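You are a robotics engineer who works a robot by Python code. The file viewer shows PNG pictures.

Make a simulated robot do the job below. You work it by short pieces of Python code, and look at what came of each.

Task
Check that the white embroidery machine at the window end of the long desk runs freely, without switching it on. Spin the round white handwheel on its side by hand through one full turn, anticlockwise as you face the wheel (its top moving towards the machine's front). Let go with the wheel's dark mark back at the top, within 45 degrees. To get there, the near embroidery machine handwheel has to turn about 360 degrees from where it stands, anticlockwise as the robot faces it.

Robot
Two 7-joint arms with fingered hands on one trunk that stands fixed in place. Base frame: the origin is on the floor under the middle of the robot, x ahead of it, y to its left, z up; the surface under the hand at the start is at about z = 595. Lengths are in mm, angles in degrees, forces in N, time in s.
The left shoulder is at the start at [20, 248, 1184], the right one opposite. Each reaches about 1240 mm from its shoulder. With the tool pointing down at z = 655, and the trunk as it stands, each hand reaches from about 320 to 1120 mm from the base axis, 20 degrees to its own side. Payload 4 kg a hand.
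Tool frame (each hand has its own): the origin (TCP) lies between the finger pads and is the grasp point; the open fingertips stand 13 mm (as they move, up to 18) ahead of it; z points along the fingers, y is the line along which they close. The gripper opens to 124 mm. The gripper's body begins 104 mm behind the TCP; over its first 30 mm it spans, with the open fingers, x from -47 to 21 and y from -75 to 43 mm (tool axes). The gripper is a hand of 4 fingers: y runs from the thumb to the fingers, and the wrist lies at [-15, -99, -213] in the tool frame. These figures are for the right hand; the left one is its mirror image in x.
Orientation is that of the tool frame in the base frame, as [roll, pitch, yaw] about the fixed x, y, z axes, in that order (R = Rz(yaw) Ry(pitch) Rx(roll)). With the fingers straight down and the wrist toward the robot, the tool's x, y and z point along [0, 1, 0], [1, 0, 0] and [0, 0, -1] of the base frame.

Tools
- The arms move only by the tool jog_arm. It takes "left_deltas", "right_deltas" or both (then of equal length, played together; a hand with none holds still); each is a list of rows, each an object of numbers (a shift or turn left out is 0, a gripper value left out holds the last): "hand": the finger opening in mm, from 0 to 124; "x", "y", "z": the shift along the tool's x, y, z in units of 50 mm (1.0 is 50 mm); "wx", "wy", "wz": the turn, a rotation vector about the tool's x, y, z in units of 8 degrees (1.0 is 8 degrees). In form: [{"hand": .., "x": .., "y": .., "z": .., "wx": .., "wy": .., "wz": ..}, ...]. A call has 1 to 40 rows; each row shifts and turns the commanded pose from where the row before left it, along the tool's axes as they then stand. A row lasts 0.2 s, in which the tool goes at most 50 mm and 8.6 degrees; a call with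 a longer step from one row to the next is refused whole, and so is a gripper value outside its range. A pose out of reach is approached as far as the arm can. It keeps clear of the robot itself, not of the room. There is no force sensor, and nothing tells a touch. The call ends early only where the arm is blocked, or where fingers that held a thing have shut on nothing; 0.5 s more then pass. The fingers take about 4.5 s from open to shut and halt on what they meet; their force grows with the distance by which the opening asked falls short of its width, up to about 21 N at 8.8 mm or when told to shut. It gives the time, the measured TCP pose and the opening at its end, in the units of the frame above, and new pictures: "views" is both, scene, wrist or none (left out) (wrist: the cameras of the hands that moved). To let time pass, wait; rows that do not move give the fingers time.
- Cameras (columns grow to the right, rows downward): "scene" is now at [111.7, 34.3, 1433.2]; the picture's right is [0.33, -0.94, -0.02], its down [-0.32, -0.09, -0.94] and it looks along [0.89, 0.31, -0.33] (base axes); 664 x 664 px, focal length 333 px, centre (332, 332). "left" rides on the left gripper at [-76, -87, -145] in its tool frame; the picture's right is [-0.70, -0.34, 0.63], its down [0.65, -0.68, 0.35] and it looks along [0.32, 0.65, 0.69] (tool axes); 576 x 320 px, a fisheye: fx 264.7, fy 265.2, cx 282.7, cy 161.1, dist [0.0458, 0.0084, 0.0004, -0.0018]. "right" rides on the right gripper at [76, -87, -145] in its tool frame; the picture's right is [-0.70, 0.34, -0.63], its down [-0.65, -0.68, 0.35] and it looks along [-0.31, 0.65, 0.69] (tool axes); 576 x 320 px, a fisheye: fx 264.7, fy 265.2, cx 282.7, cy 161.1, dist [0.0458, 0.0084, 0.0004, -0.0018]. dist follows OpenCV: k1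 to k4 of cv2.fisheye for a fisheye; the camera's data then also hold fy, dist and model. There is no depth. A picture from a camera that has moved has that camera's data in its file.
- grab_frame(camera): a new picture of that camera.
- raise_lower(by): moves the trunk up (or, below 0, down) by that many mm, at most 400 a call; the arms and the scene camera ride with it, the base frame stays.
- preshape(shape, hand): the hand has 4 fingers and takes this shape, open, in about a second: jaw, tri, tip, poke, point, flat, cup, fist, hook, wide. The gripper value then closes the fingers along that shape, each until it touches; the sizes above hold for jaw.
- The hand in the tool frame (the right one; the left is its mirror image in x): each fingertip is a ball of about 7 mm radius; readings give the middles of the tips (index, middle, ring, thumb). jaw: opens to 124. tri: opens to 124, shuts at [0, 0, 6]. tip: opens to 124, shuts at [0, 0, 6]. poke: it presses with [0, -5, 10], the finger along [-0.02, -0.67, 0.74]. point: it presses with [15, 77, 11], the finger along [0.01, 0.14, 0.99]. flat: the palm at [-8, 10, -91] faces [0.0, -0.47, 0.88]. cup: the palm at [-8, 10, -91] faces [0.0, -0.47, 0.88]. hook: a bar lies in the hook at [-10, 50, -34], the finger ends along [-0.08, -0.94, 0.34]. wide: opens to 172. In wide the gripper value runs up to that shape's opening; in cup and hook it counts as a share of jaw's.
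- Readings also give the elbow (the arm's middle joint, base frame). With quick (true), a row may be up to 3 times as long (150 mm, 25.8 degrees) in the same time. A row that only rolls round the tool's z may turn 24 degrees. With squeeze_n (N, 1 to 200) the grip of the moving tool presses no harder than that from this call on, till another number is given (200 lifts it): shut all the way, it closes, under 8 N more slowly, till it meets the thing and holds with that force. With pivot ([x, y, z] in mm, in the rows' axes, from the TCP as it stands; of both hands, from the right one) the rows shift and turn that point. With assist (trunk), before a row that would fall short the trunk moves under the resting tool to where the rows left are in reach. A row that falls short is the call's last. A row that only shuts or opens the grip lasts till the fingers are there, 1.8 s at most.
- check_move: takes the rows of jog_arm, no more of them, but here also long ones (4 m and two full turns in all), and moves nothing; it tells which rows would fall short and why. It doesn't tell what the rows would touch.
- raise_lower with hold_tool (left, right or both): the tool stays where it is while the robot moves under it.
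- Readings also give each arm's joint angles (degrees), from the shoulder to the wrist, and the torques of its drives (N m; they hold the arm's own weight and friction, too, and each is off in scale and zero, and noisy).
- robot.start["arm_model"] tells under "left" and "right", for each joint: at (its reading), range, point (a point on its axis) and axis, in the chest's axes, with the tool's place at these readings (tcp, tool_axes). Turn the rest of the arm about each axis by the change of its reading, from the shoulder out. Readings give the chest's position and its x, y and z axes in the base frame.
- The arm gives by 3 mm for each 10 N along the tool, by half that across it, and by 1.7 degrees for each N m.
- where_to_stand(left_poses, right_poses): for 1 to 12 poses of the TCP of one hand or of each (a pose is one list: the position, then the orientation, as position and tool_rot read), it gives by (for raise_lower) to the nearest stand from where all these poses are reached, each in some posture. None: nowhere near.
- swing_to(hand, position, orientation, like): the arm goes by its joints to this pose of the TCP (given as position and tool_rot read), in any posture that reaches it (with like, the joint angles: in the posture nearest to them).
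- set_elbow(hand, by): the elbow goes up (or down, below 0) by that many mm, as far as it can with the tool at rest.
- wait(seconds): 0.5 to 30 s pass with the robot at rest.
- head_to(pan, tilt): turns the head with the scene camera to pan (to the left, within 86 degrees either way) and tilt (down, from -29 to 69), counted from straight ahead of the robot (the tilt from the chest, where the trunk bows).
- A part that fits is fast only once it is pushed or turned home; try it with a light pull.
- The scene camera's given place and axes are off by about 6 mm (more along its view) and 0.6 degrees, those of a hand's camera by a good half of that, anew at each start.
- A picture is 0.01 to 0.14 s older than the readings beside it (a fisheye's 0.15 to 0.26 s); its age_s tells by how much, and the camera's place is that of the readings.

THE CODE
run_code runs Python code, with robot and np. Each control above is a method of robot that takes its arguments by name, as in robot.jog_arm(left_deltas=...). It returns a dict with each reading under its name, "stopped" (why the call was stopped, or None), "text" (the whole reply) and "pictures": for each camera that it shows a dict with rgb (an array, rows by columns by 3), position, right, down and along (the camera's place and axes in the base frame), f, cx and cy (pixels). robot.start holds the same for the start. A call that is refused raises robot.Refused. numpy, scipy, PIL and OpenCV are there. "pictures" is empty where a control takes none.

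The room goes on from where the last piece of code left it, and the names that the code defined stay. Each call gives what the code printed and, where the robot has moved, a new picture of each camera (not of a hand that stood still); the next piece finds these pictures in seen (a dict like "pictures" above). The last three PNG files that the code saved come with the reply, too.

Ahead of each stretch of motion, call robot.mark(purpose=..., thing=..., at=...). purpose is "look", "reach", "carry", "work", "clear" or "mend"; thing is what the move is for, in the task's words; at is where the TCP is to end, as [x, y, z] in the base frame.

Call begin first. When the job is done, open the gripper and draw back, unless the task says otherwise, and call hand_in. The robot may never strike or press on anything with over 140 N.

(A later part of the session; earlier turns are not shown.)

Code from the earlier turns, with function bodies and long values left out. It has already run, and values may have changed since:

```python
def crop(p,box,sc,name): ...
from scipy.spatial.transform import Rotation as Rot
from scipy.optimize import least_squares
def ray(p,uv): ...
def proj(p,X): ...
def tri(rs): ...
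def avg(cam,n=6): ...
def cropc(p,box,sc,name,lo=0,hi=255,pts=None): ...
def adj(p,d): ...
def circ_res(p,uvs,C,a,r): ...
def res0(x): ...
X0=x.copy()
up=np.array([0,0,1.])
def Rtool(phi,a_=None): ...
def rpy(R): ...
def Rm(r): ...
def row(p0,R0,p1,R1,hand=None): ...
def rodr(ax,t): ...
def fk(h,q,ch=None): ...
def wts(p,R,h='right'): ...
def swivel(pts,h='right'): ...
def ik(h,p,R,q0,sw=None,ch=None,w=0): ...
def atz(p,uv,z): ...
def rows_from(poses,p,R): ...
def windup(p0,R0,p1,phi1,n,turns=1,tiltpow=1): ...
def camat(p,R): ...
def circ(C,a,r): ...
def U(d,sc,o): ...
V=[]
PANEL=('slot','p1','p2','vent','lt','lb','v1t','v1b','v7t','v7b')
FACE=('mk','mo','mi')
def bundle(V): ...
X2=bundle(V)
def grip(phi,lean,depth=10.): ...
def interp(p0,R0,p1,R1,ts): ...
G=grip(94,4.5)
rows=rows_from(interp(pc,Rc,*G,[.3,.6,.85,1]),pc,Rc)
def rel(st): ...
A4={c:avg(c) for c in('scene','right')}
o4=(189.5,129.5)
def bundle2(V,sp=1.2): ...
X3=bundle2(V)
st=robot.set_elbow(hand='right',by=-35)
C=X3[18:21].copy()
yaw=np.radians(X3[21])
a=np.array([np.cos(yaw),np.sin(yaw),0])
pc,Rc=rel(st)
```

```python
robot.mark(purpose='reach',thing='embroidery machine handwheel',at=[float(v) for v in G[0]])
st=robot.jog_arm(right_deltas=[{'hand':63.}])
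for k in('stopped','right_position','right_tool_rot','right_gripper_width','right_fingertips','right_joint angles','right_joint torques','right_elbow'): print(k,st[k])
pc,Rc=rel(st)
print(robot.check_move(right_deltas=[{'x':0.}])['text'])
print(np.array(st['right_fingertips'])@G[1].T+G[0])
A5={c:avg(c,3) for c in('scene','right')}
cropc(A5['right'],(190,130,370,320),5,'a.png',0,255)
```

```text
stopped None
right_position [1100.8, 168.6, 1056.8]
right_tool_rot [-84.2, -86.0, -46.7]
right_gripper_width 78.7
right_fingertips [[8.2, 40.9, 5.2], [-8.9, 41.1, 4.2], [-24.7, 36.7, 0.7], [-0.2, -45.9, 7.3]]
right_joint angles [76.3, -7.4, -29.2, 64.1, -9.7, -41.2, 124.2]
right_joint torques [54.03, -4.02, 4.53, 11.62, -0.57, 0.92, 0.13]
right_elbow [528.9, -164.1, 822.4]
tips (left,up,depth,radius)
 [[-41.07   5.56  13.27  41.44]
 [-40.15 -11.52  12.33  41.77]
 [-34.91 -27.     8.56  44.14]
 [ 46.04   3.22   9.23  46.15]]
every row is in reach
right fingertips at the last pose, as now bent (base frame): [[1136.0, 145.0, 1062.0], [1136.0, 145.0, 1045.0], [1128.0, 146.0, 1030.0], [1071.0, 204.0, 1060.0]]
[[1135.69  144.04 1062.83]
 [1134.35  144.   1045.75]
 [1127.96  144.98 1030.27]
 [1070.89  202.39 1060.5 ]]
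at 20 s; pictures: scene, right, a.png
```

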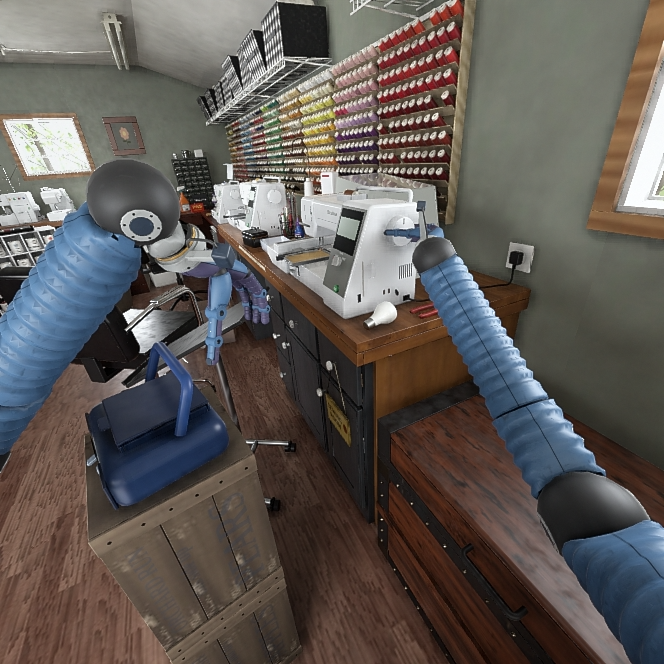

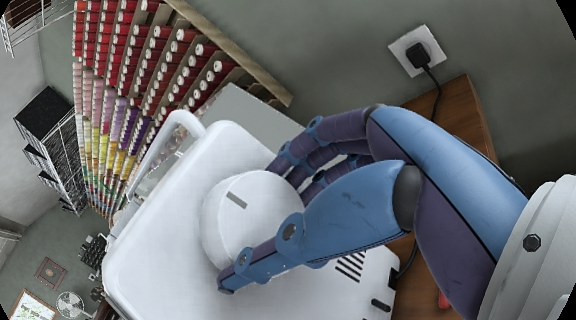

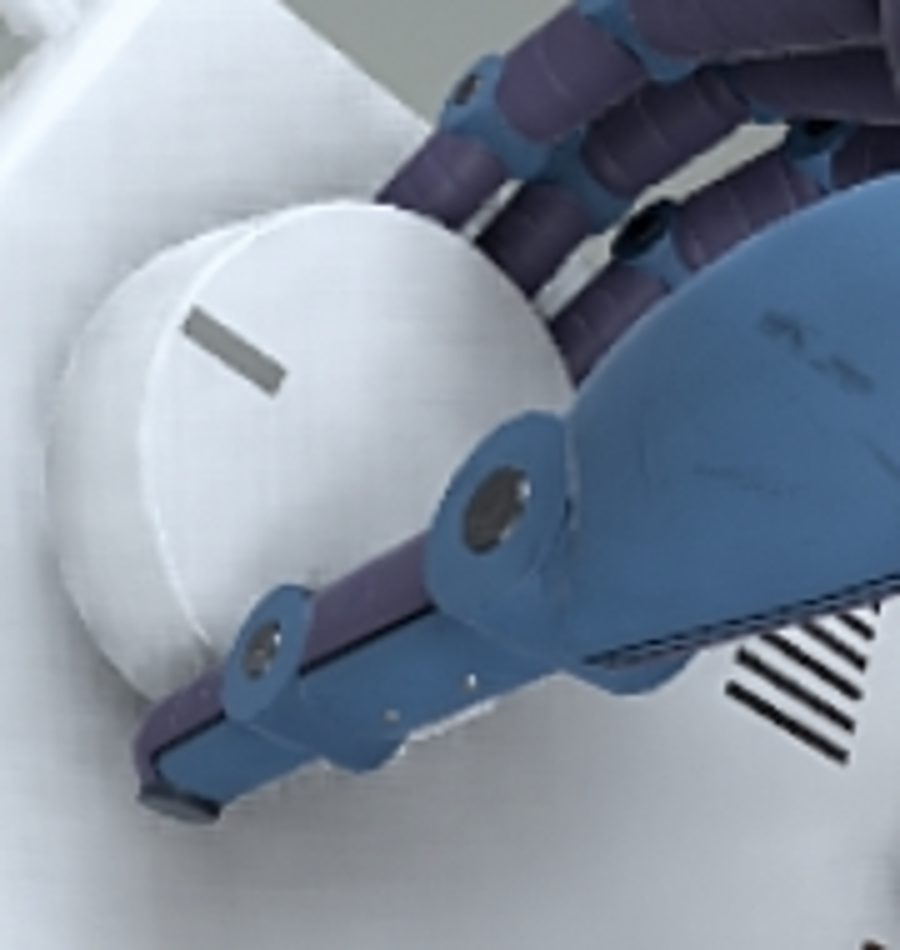

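```python
Gc=(G[0]+np.array([.5,1.1,-.6]),G[1])
def turned(t):
    Q=rodr(a,-np.radians(t)); return (C+Q@(Gc[0]-C),Q@Gc[1])
ts=np.arange(1,45)*360/44
TP=[turned(t) for t in ts]
robot.mark(purpose='work',thing='embroidery machine handwheel',at=[float(v) for v in TP[-1][0]])
st=robot.jog_arm(right_deltas=rows_from(TP[:14],*Gc))
def show(st):
    for k in('stopped','time_s','right_position','right_tool_rot','right_gripper_width','right_joint angles','right_joint torques','right_elbow'): print(k,st[k])
    p,R=rel(st); y=R[:,1]; B=Rtool(0); print('phi',np.degrees(np.arctan2(-y@B[:,0],y@B[:,1])))
show(st); print(TP[13][0])
print(robot.check_move(right_deltas=rows_from(TP[14:],*TP[13]))['text'])
A6={c:avg(c,3) for c in('scene','right')}
cropc(A6['right'],(190,130,370,320),5,'a.png',0,255)
cropc(A6['scene'],(365,195,455,275),10,'b.png')
```

```text
stopped None
time_s 22.8
right_position [1100.6, 169.2, 1054.7]
right_tool_rot [94.6, 20.6, 135.1]
right_gripper_width 78.7
right_joint angles [80.0, -3.3, -28.8, 47.9, -38.2, 30.8, 55.9]
right_joint torques [58.1, -2.38, 5.83, 15.58, 0.9, -0.47, 0.4]
right_elbow [545.7, -201.2, 850.1]
tips (left,up,depth,radius)
 [[ 21.89  33.35  12.44  39.89]
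 [  6.37  39.24  12.96  39.76]
 [ -9.87  40.96   9.14  42.13]
 [-16.09 -45.23   9.1   48.  ]]
phi -20.604660915341917
[1100.34  169.23 1057.37]
every row is in reach
right fingertips at the last pose, as now bent (base frame): [[1135.0, 144.0, 1062.0], [1135.0, 144.0, 1045.0], [1128.0, 145.0, 1030.0], [1071.0, 203.0, 1060.0]]
at 23 s; pictures: scene, right, a.png, b.png
```

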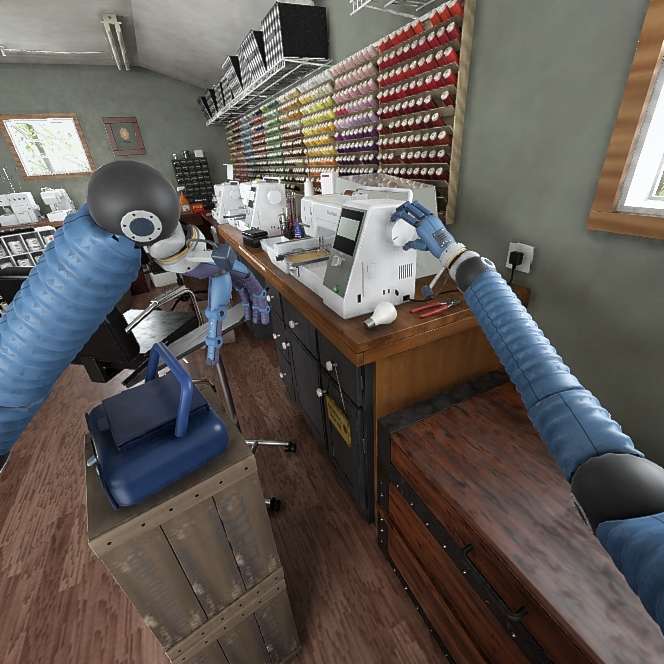

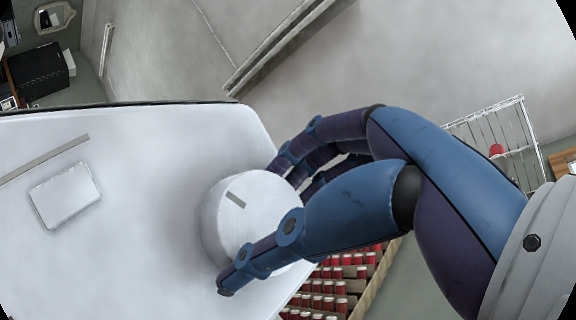

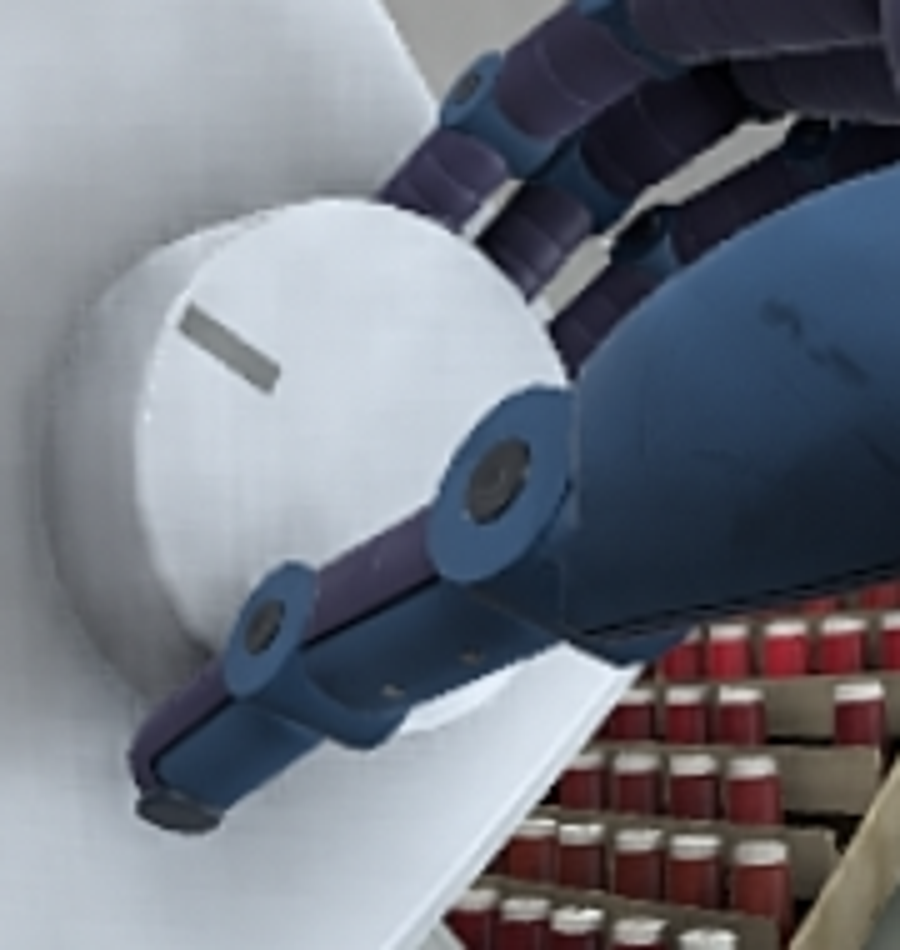

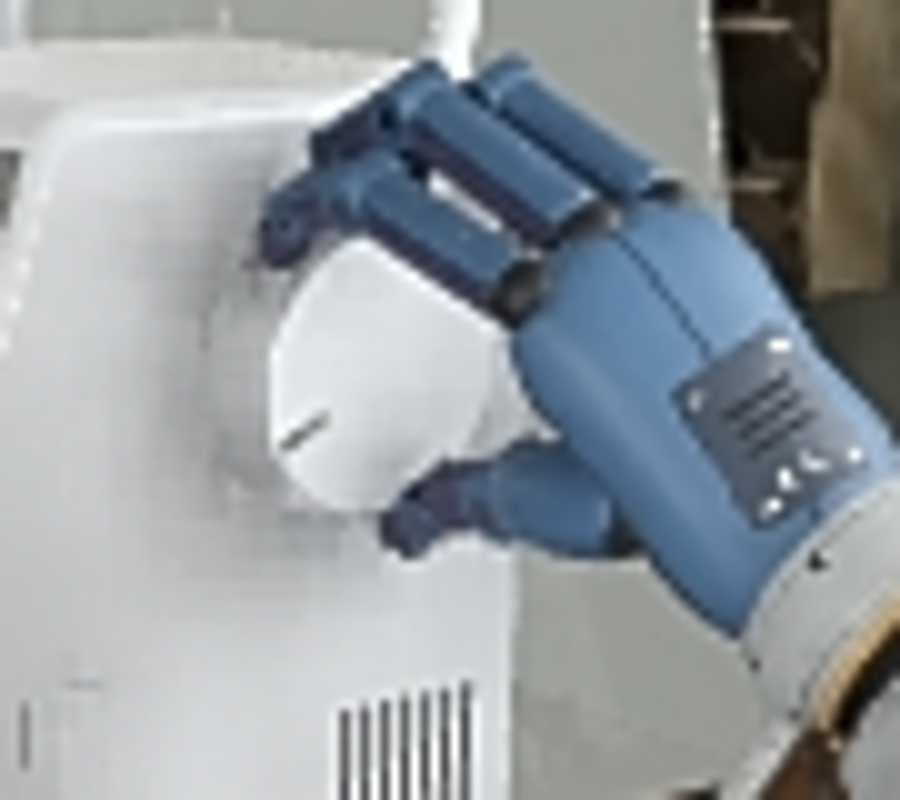

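```python
robot.mark(purpose='work',thing='embroidery machine handwheel',at=[float(v) for v in TP[-1][0]])
st=robot.jog_arm(right_deltas=rows_from(TP[14:],*TP[13]))
show(st); print(TP[-1][0])
A7={c:avg(c,3) for c in('scene','right')}
cropc(A7['right'],(190,130,370,320),5,'a.png',0,255)
cropc(A7['scene'],(365,195,455,275),10,'b.png')
pe,Re=TP[-1]
print(robot.check_move(right_deltas=rows_from([(pe-a*d,Re) for d in(15,45,80,115,140)],pe,Re))['text'])
```

```text
stopped None
time_s 29.6
right_position [1100.2, 169.8, 1057.4]
right_tool_rot [-79.8, -86.0, -50.7]
right_gripper_width 79.9
right_joint angles [127.5, 0.3, -135.2, 64.3, -165.2, 36.7, 41.8]
right_joint torques [51.77, 7.78, 7.36, -12.51, -0.69, 0.68, 0.19]
right_elbow [532.2, -225.2, 1216.1]
tips (left,up,depth,radius)
 [[-41.1    5.62  14.06  41.48]
 [-41.45 -11.26  12.59  42.96]
 [-33.17 -28.25   8.45  43.57]
 [ 45.85   2.91   8.75  45.94]]
phi 93.94874318567872
[1101.42  168.14 1056.86]
right hand would fall short: row 2, 3, 4, 5 (row 2: joint 3, 5 at its end (1 is at the shoulder); short by 24.0 mm and 0.0 degrees; another posture of the arm reaches the last pose; with assist the robot looks for a place from which the rows are in reach)
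right fingertips at the last pose, as now bent (base frame): [[1038.0, 45.0, 1062.0], [1037.0, 45.0, 1045.0], [1028.0, 47.0, 1029.0], [973.0, 104.0, 1060.0]]
at 30 s; pictures: scene, right, a.png, b.png
```

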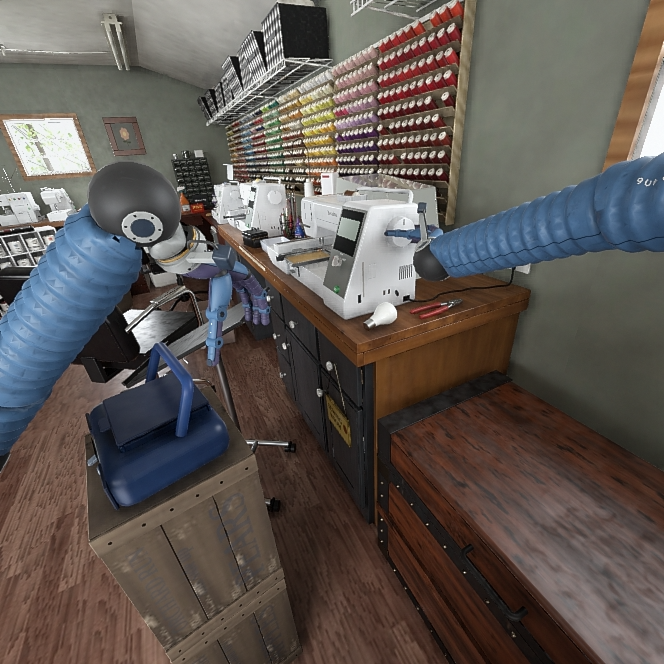

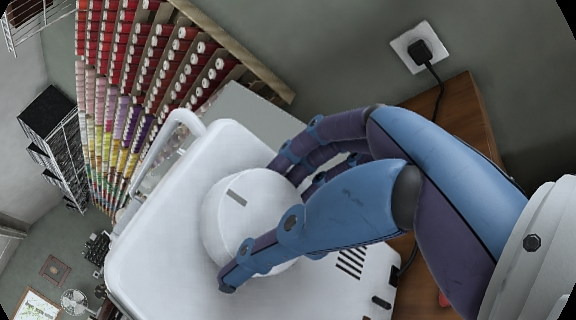

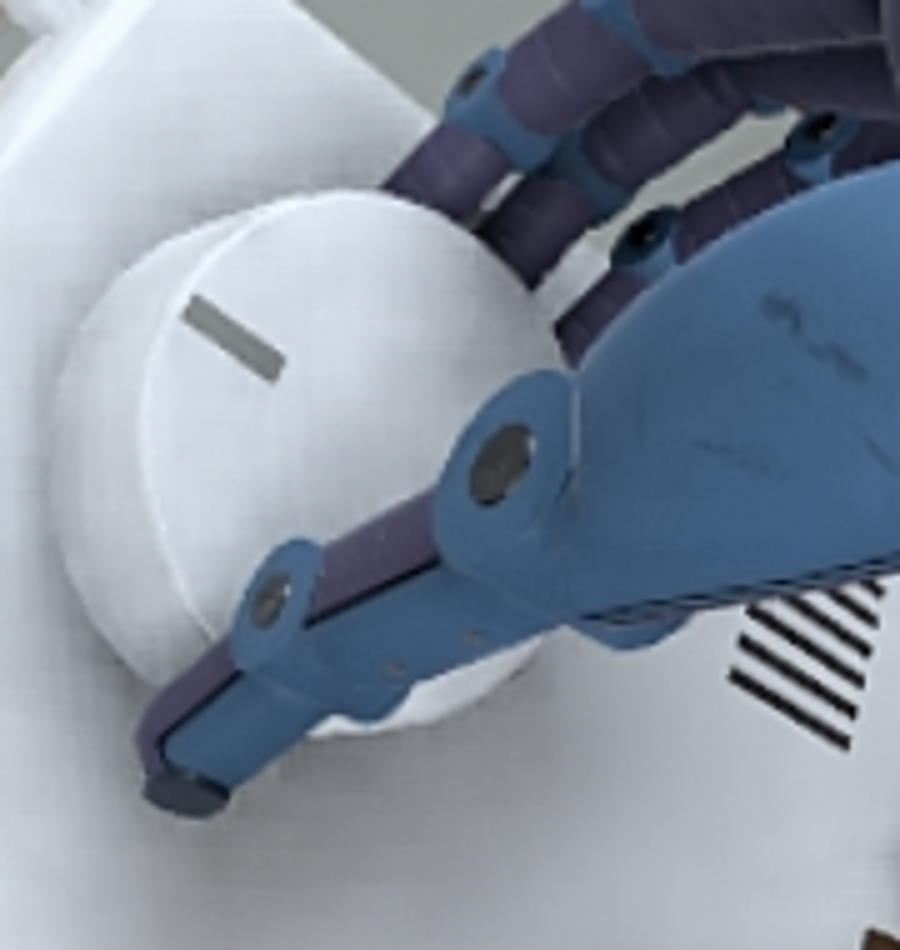

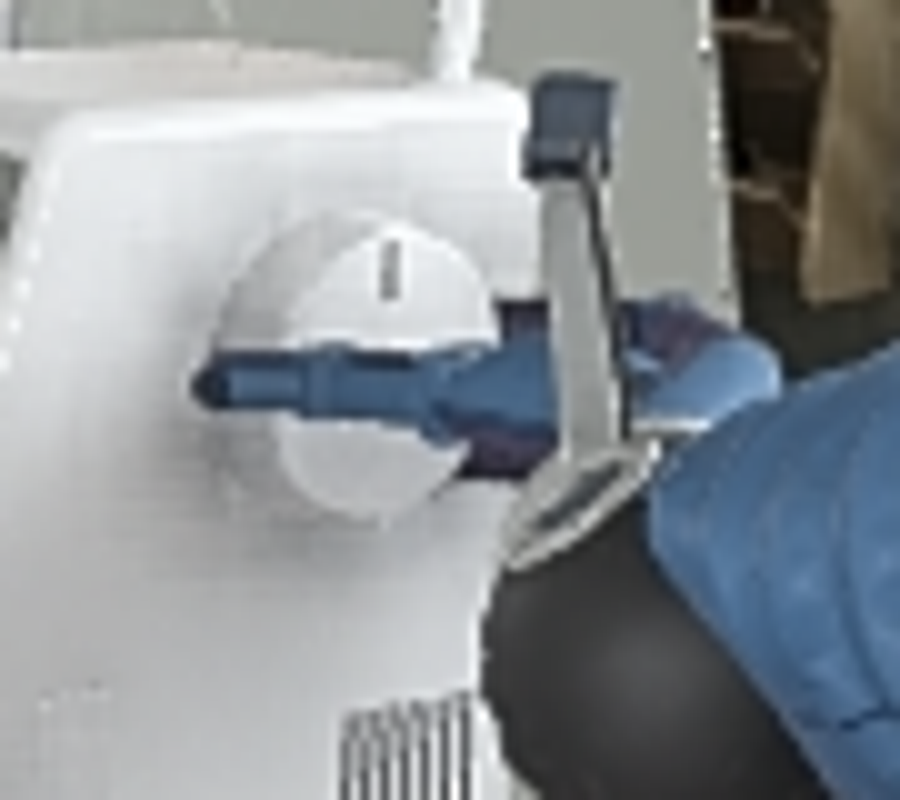

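```python
ok=None
for tot in(20,30,40):
    ds=np.array([12,35,65,95,125,150.])
    ps=[(pe-a*d,rodr(a,np.radians(tot*(i+1)/6))@Re) for i,d in enumerate(ds)]
    rows=rows_from(ps,pe,Re)
    t=robot.check_move(right_deltas=rows)['text'].split('\n')[0]; print(tot,t)
    if t.startswith('every'): ok=rows; break
if ok:
    robot.mark(purpose='clear',thing='embroidery machine handwheel',at=[float(v) for v in ps[-1][0]])
    st=robot.jog_arm(right_deltas=[{'hand':112.}]+ok); show(st)
    A8={c:avg(c,3) for c in('scene','right')}
    cropc(A8['scene'],(325,185,480,340),6,'b.png')
    pa=adj(A8['right'],X3[6:12]); uv=proj(pa,C)[0].astype(int)
    cropc(A8['right'],(uv[0]-60,uv[1]-60,uv[0]+60,uv[1]+60),7,'a.png',0,255,proj(pa,np.vstack([circ(C,a,37),[C+up*k for k in range(0,38,6)]])))
```

```text
20 every row is in reach
stopped None
time_s 32.9
right_position [995.0, 63.0, 1057.7]
right_tool_rot [-85.7, -66.3, -45.3]
right_gripper_width 108.9
right_joint angles [129.5, 21.0, -122.0, 90.6, -156.4, 42.1, 36.0]
right_joint torques [50.12, 1.45, 13.74, -6.28, -0.93, -0.15, 0.32]
right_elbow [502.3, -406.2, 1229.0]
tips (left,up,depth,radius)
 [[ -59.95  -16.62 -134.65   62.22]
 [ -53.4   -31.87 -135.01   62.19]
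 [ -47.15  -47.82 -139.13   67.16]
 [  58.75   26.61 -145.23   64.49]]
phi 113.69015660156057
at 33 s; pictures: scene, right, b.png, a.png
```

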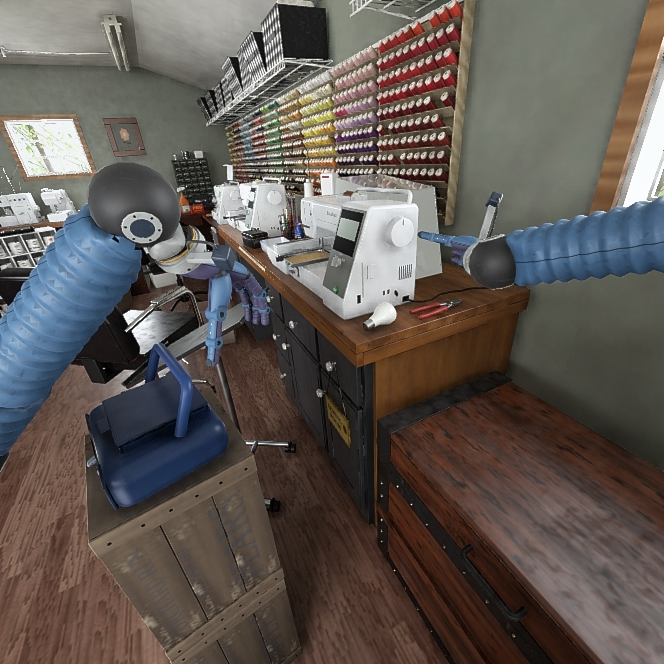

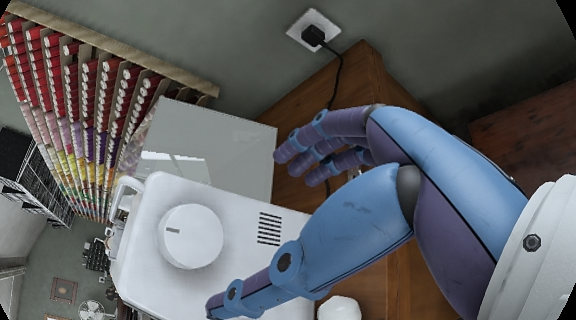

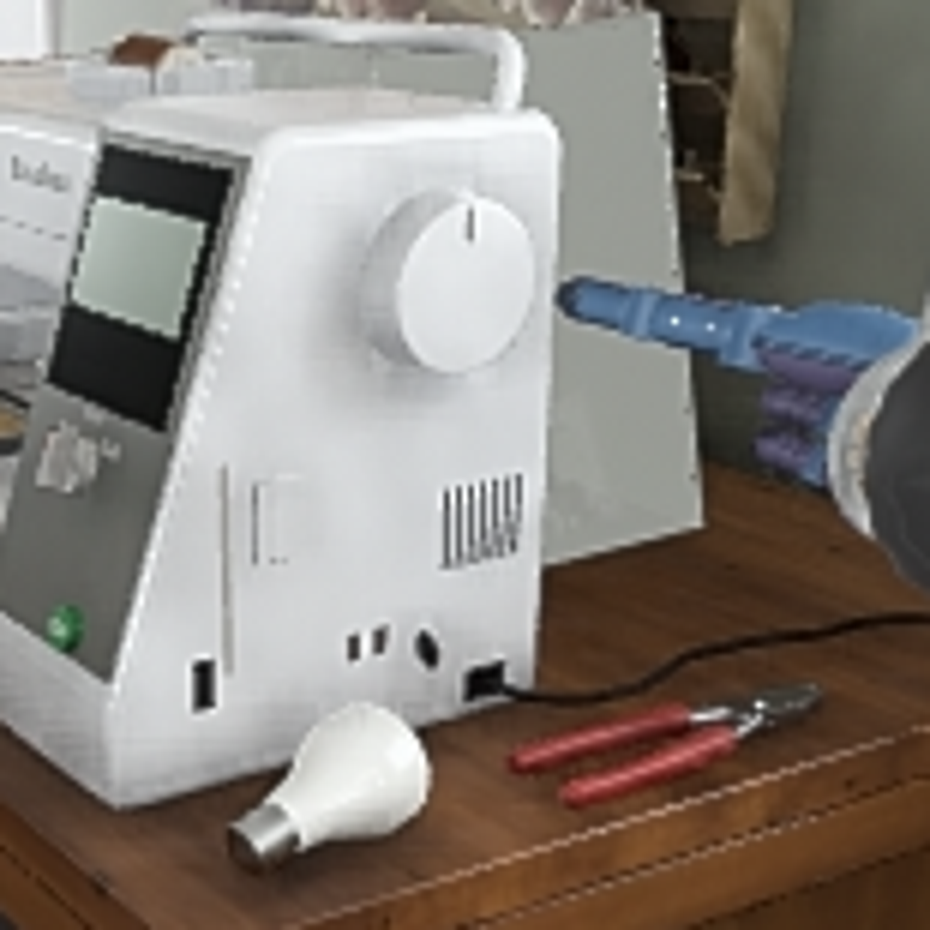

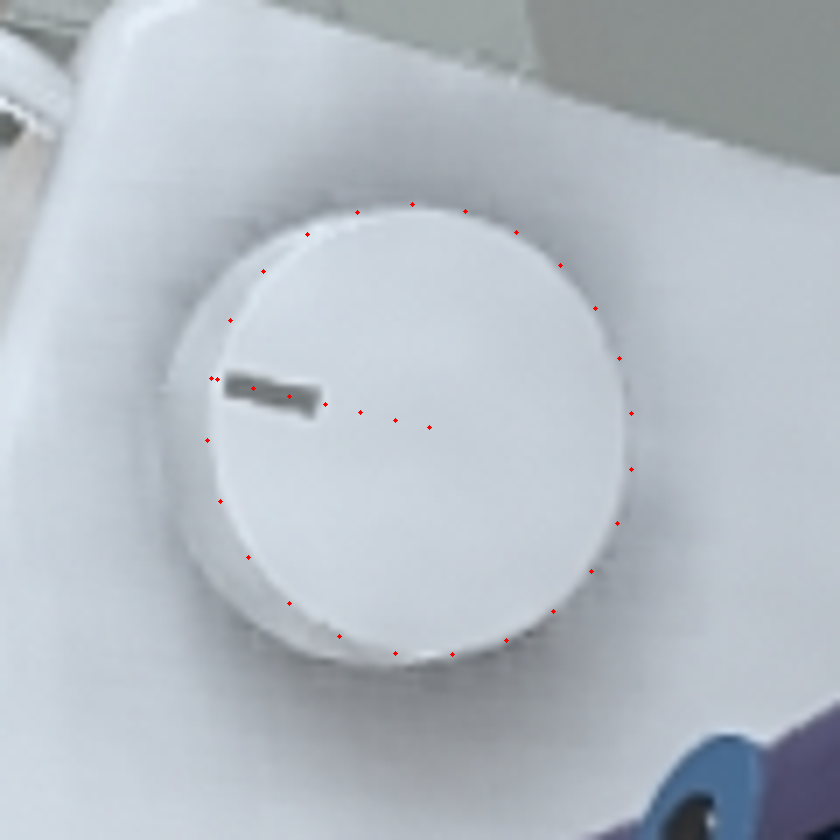

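Request:
hand_in()

```text
Handed in.
```

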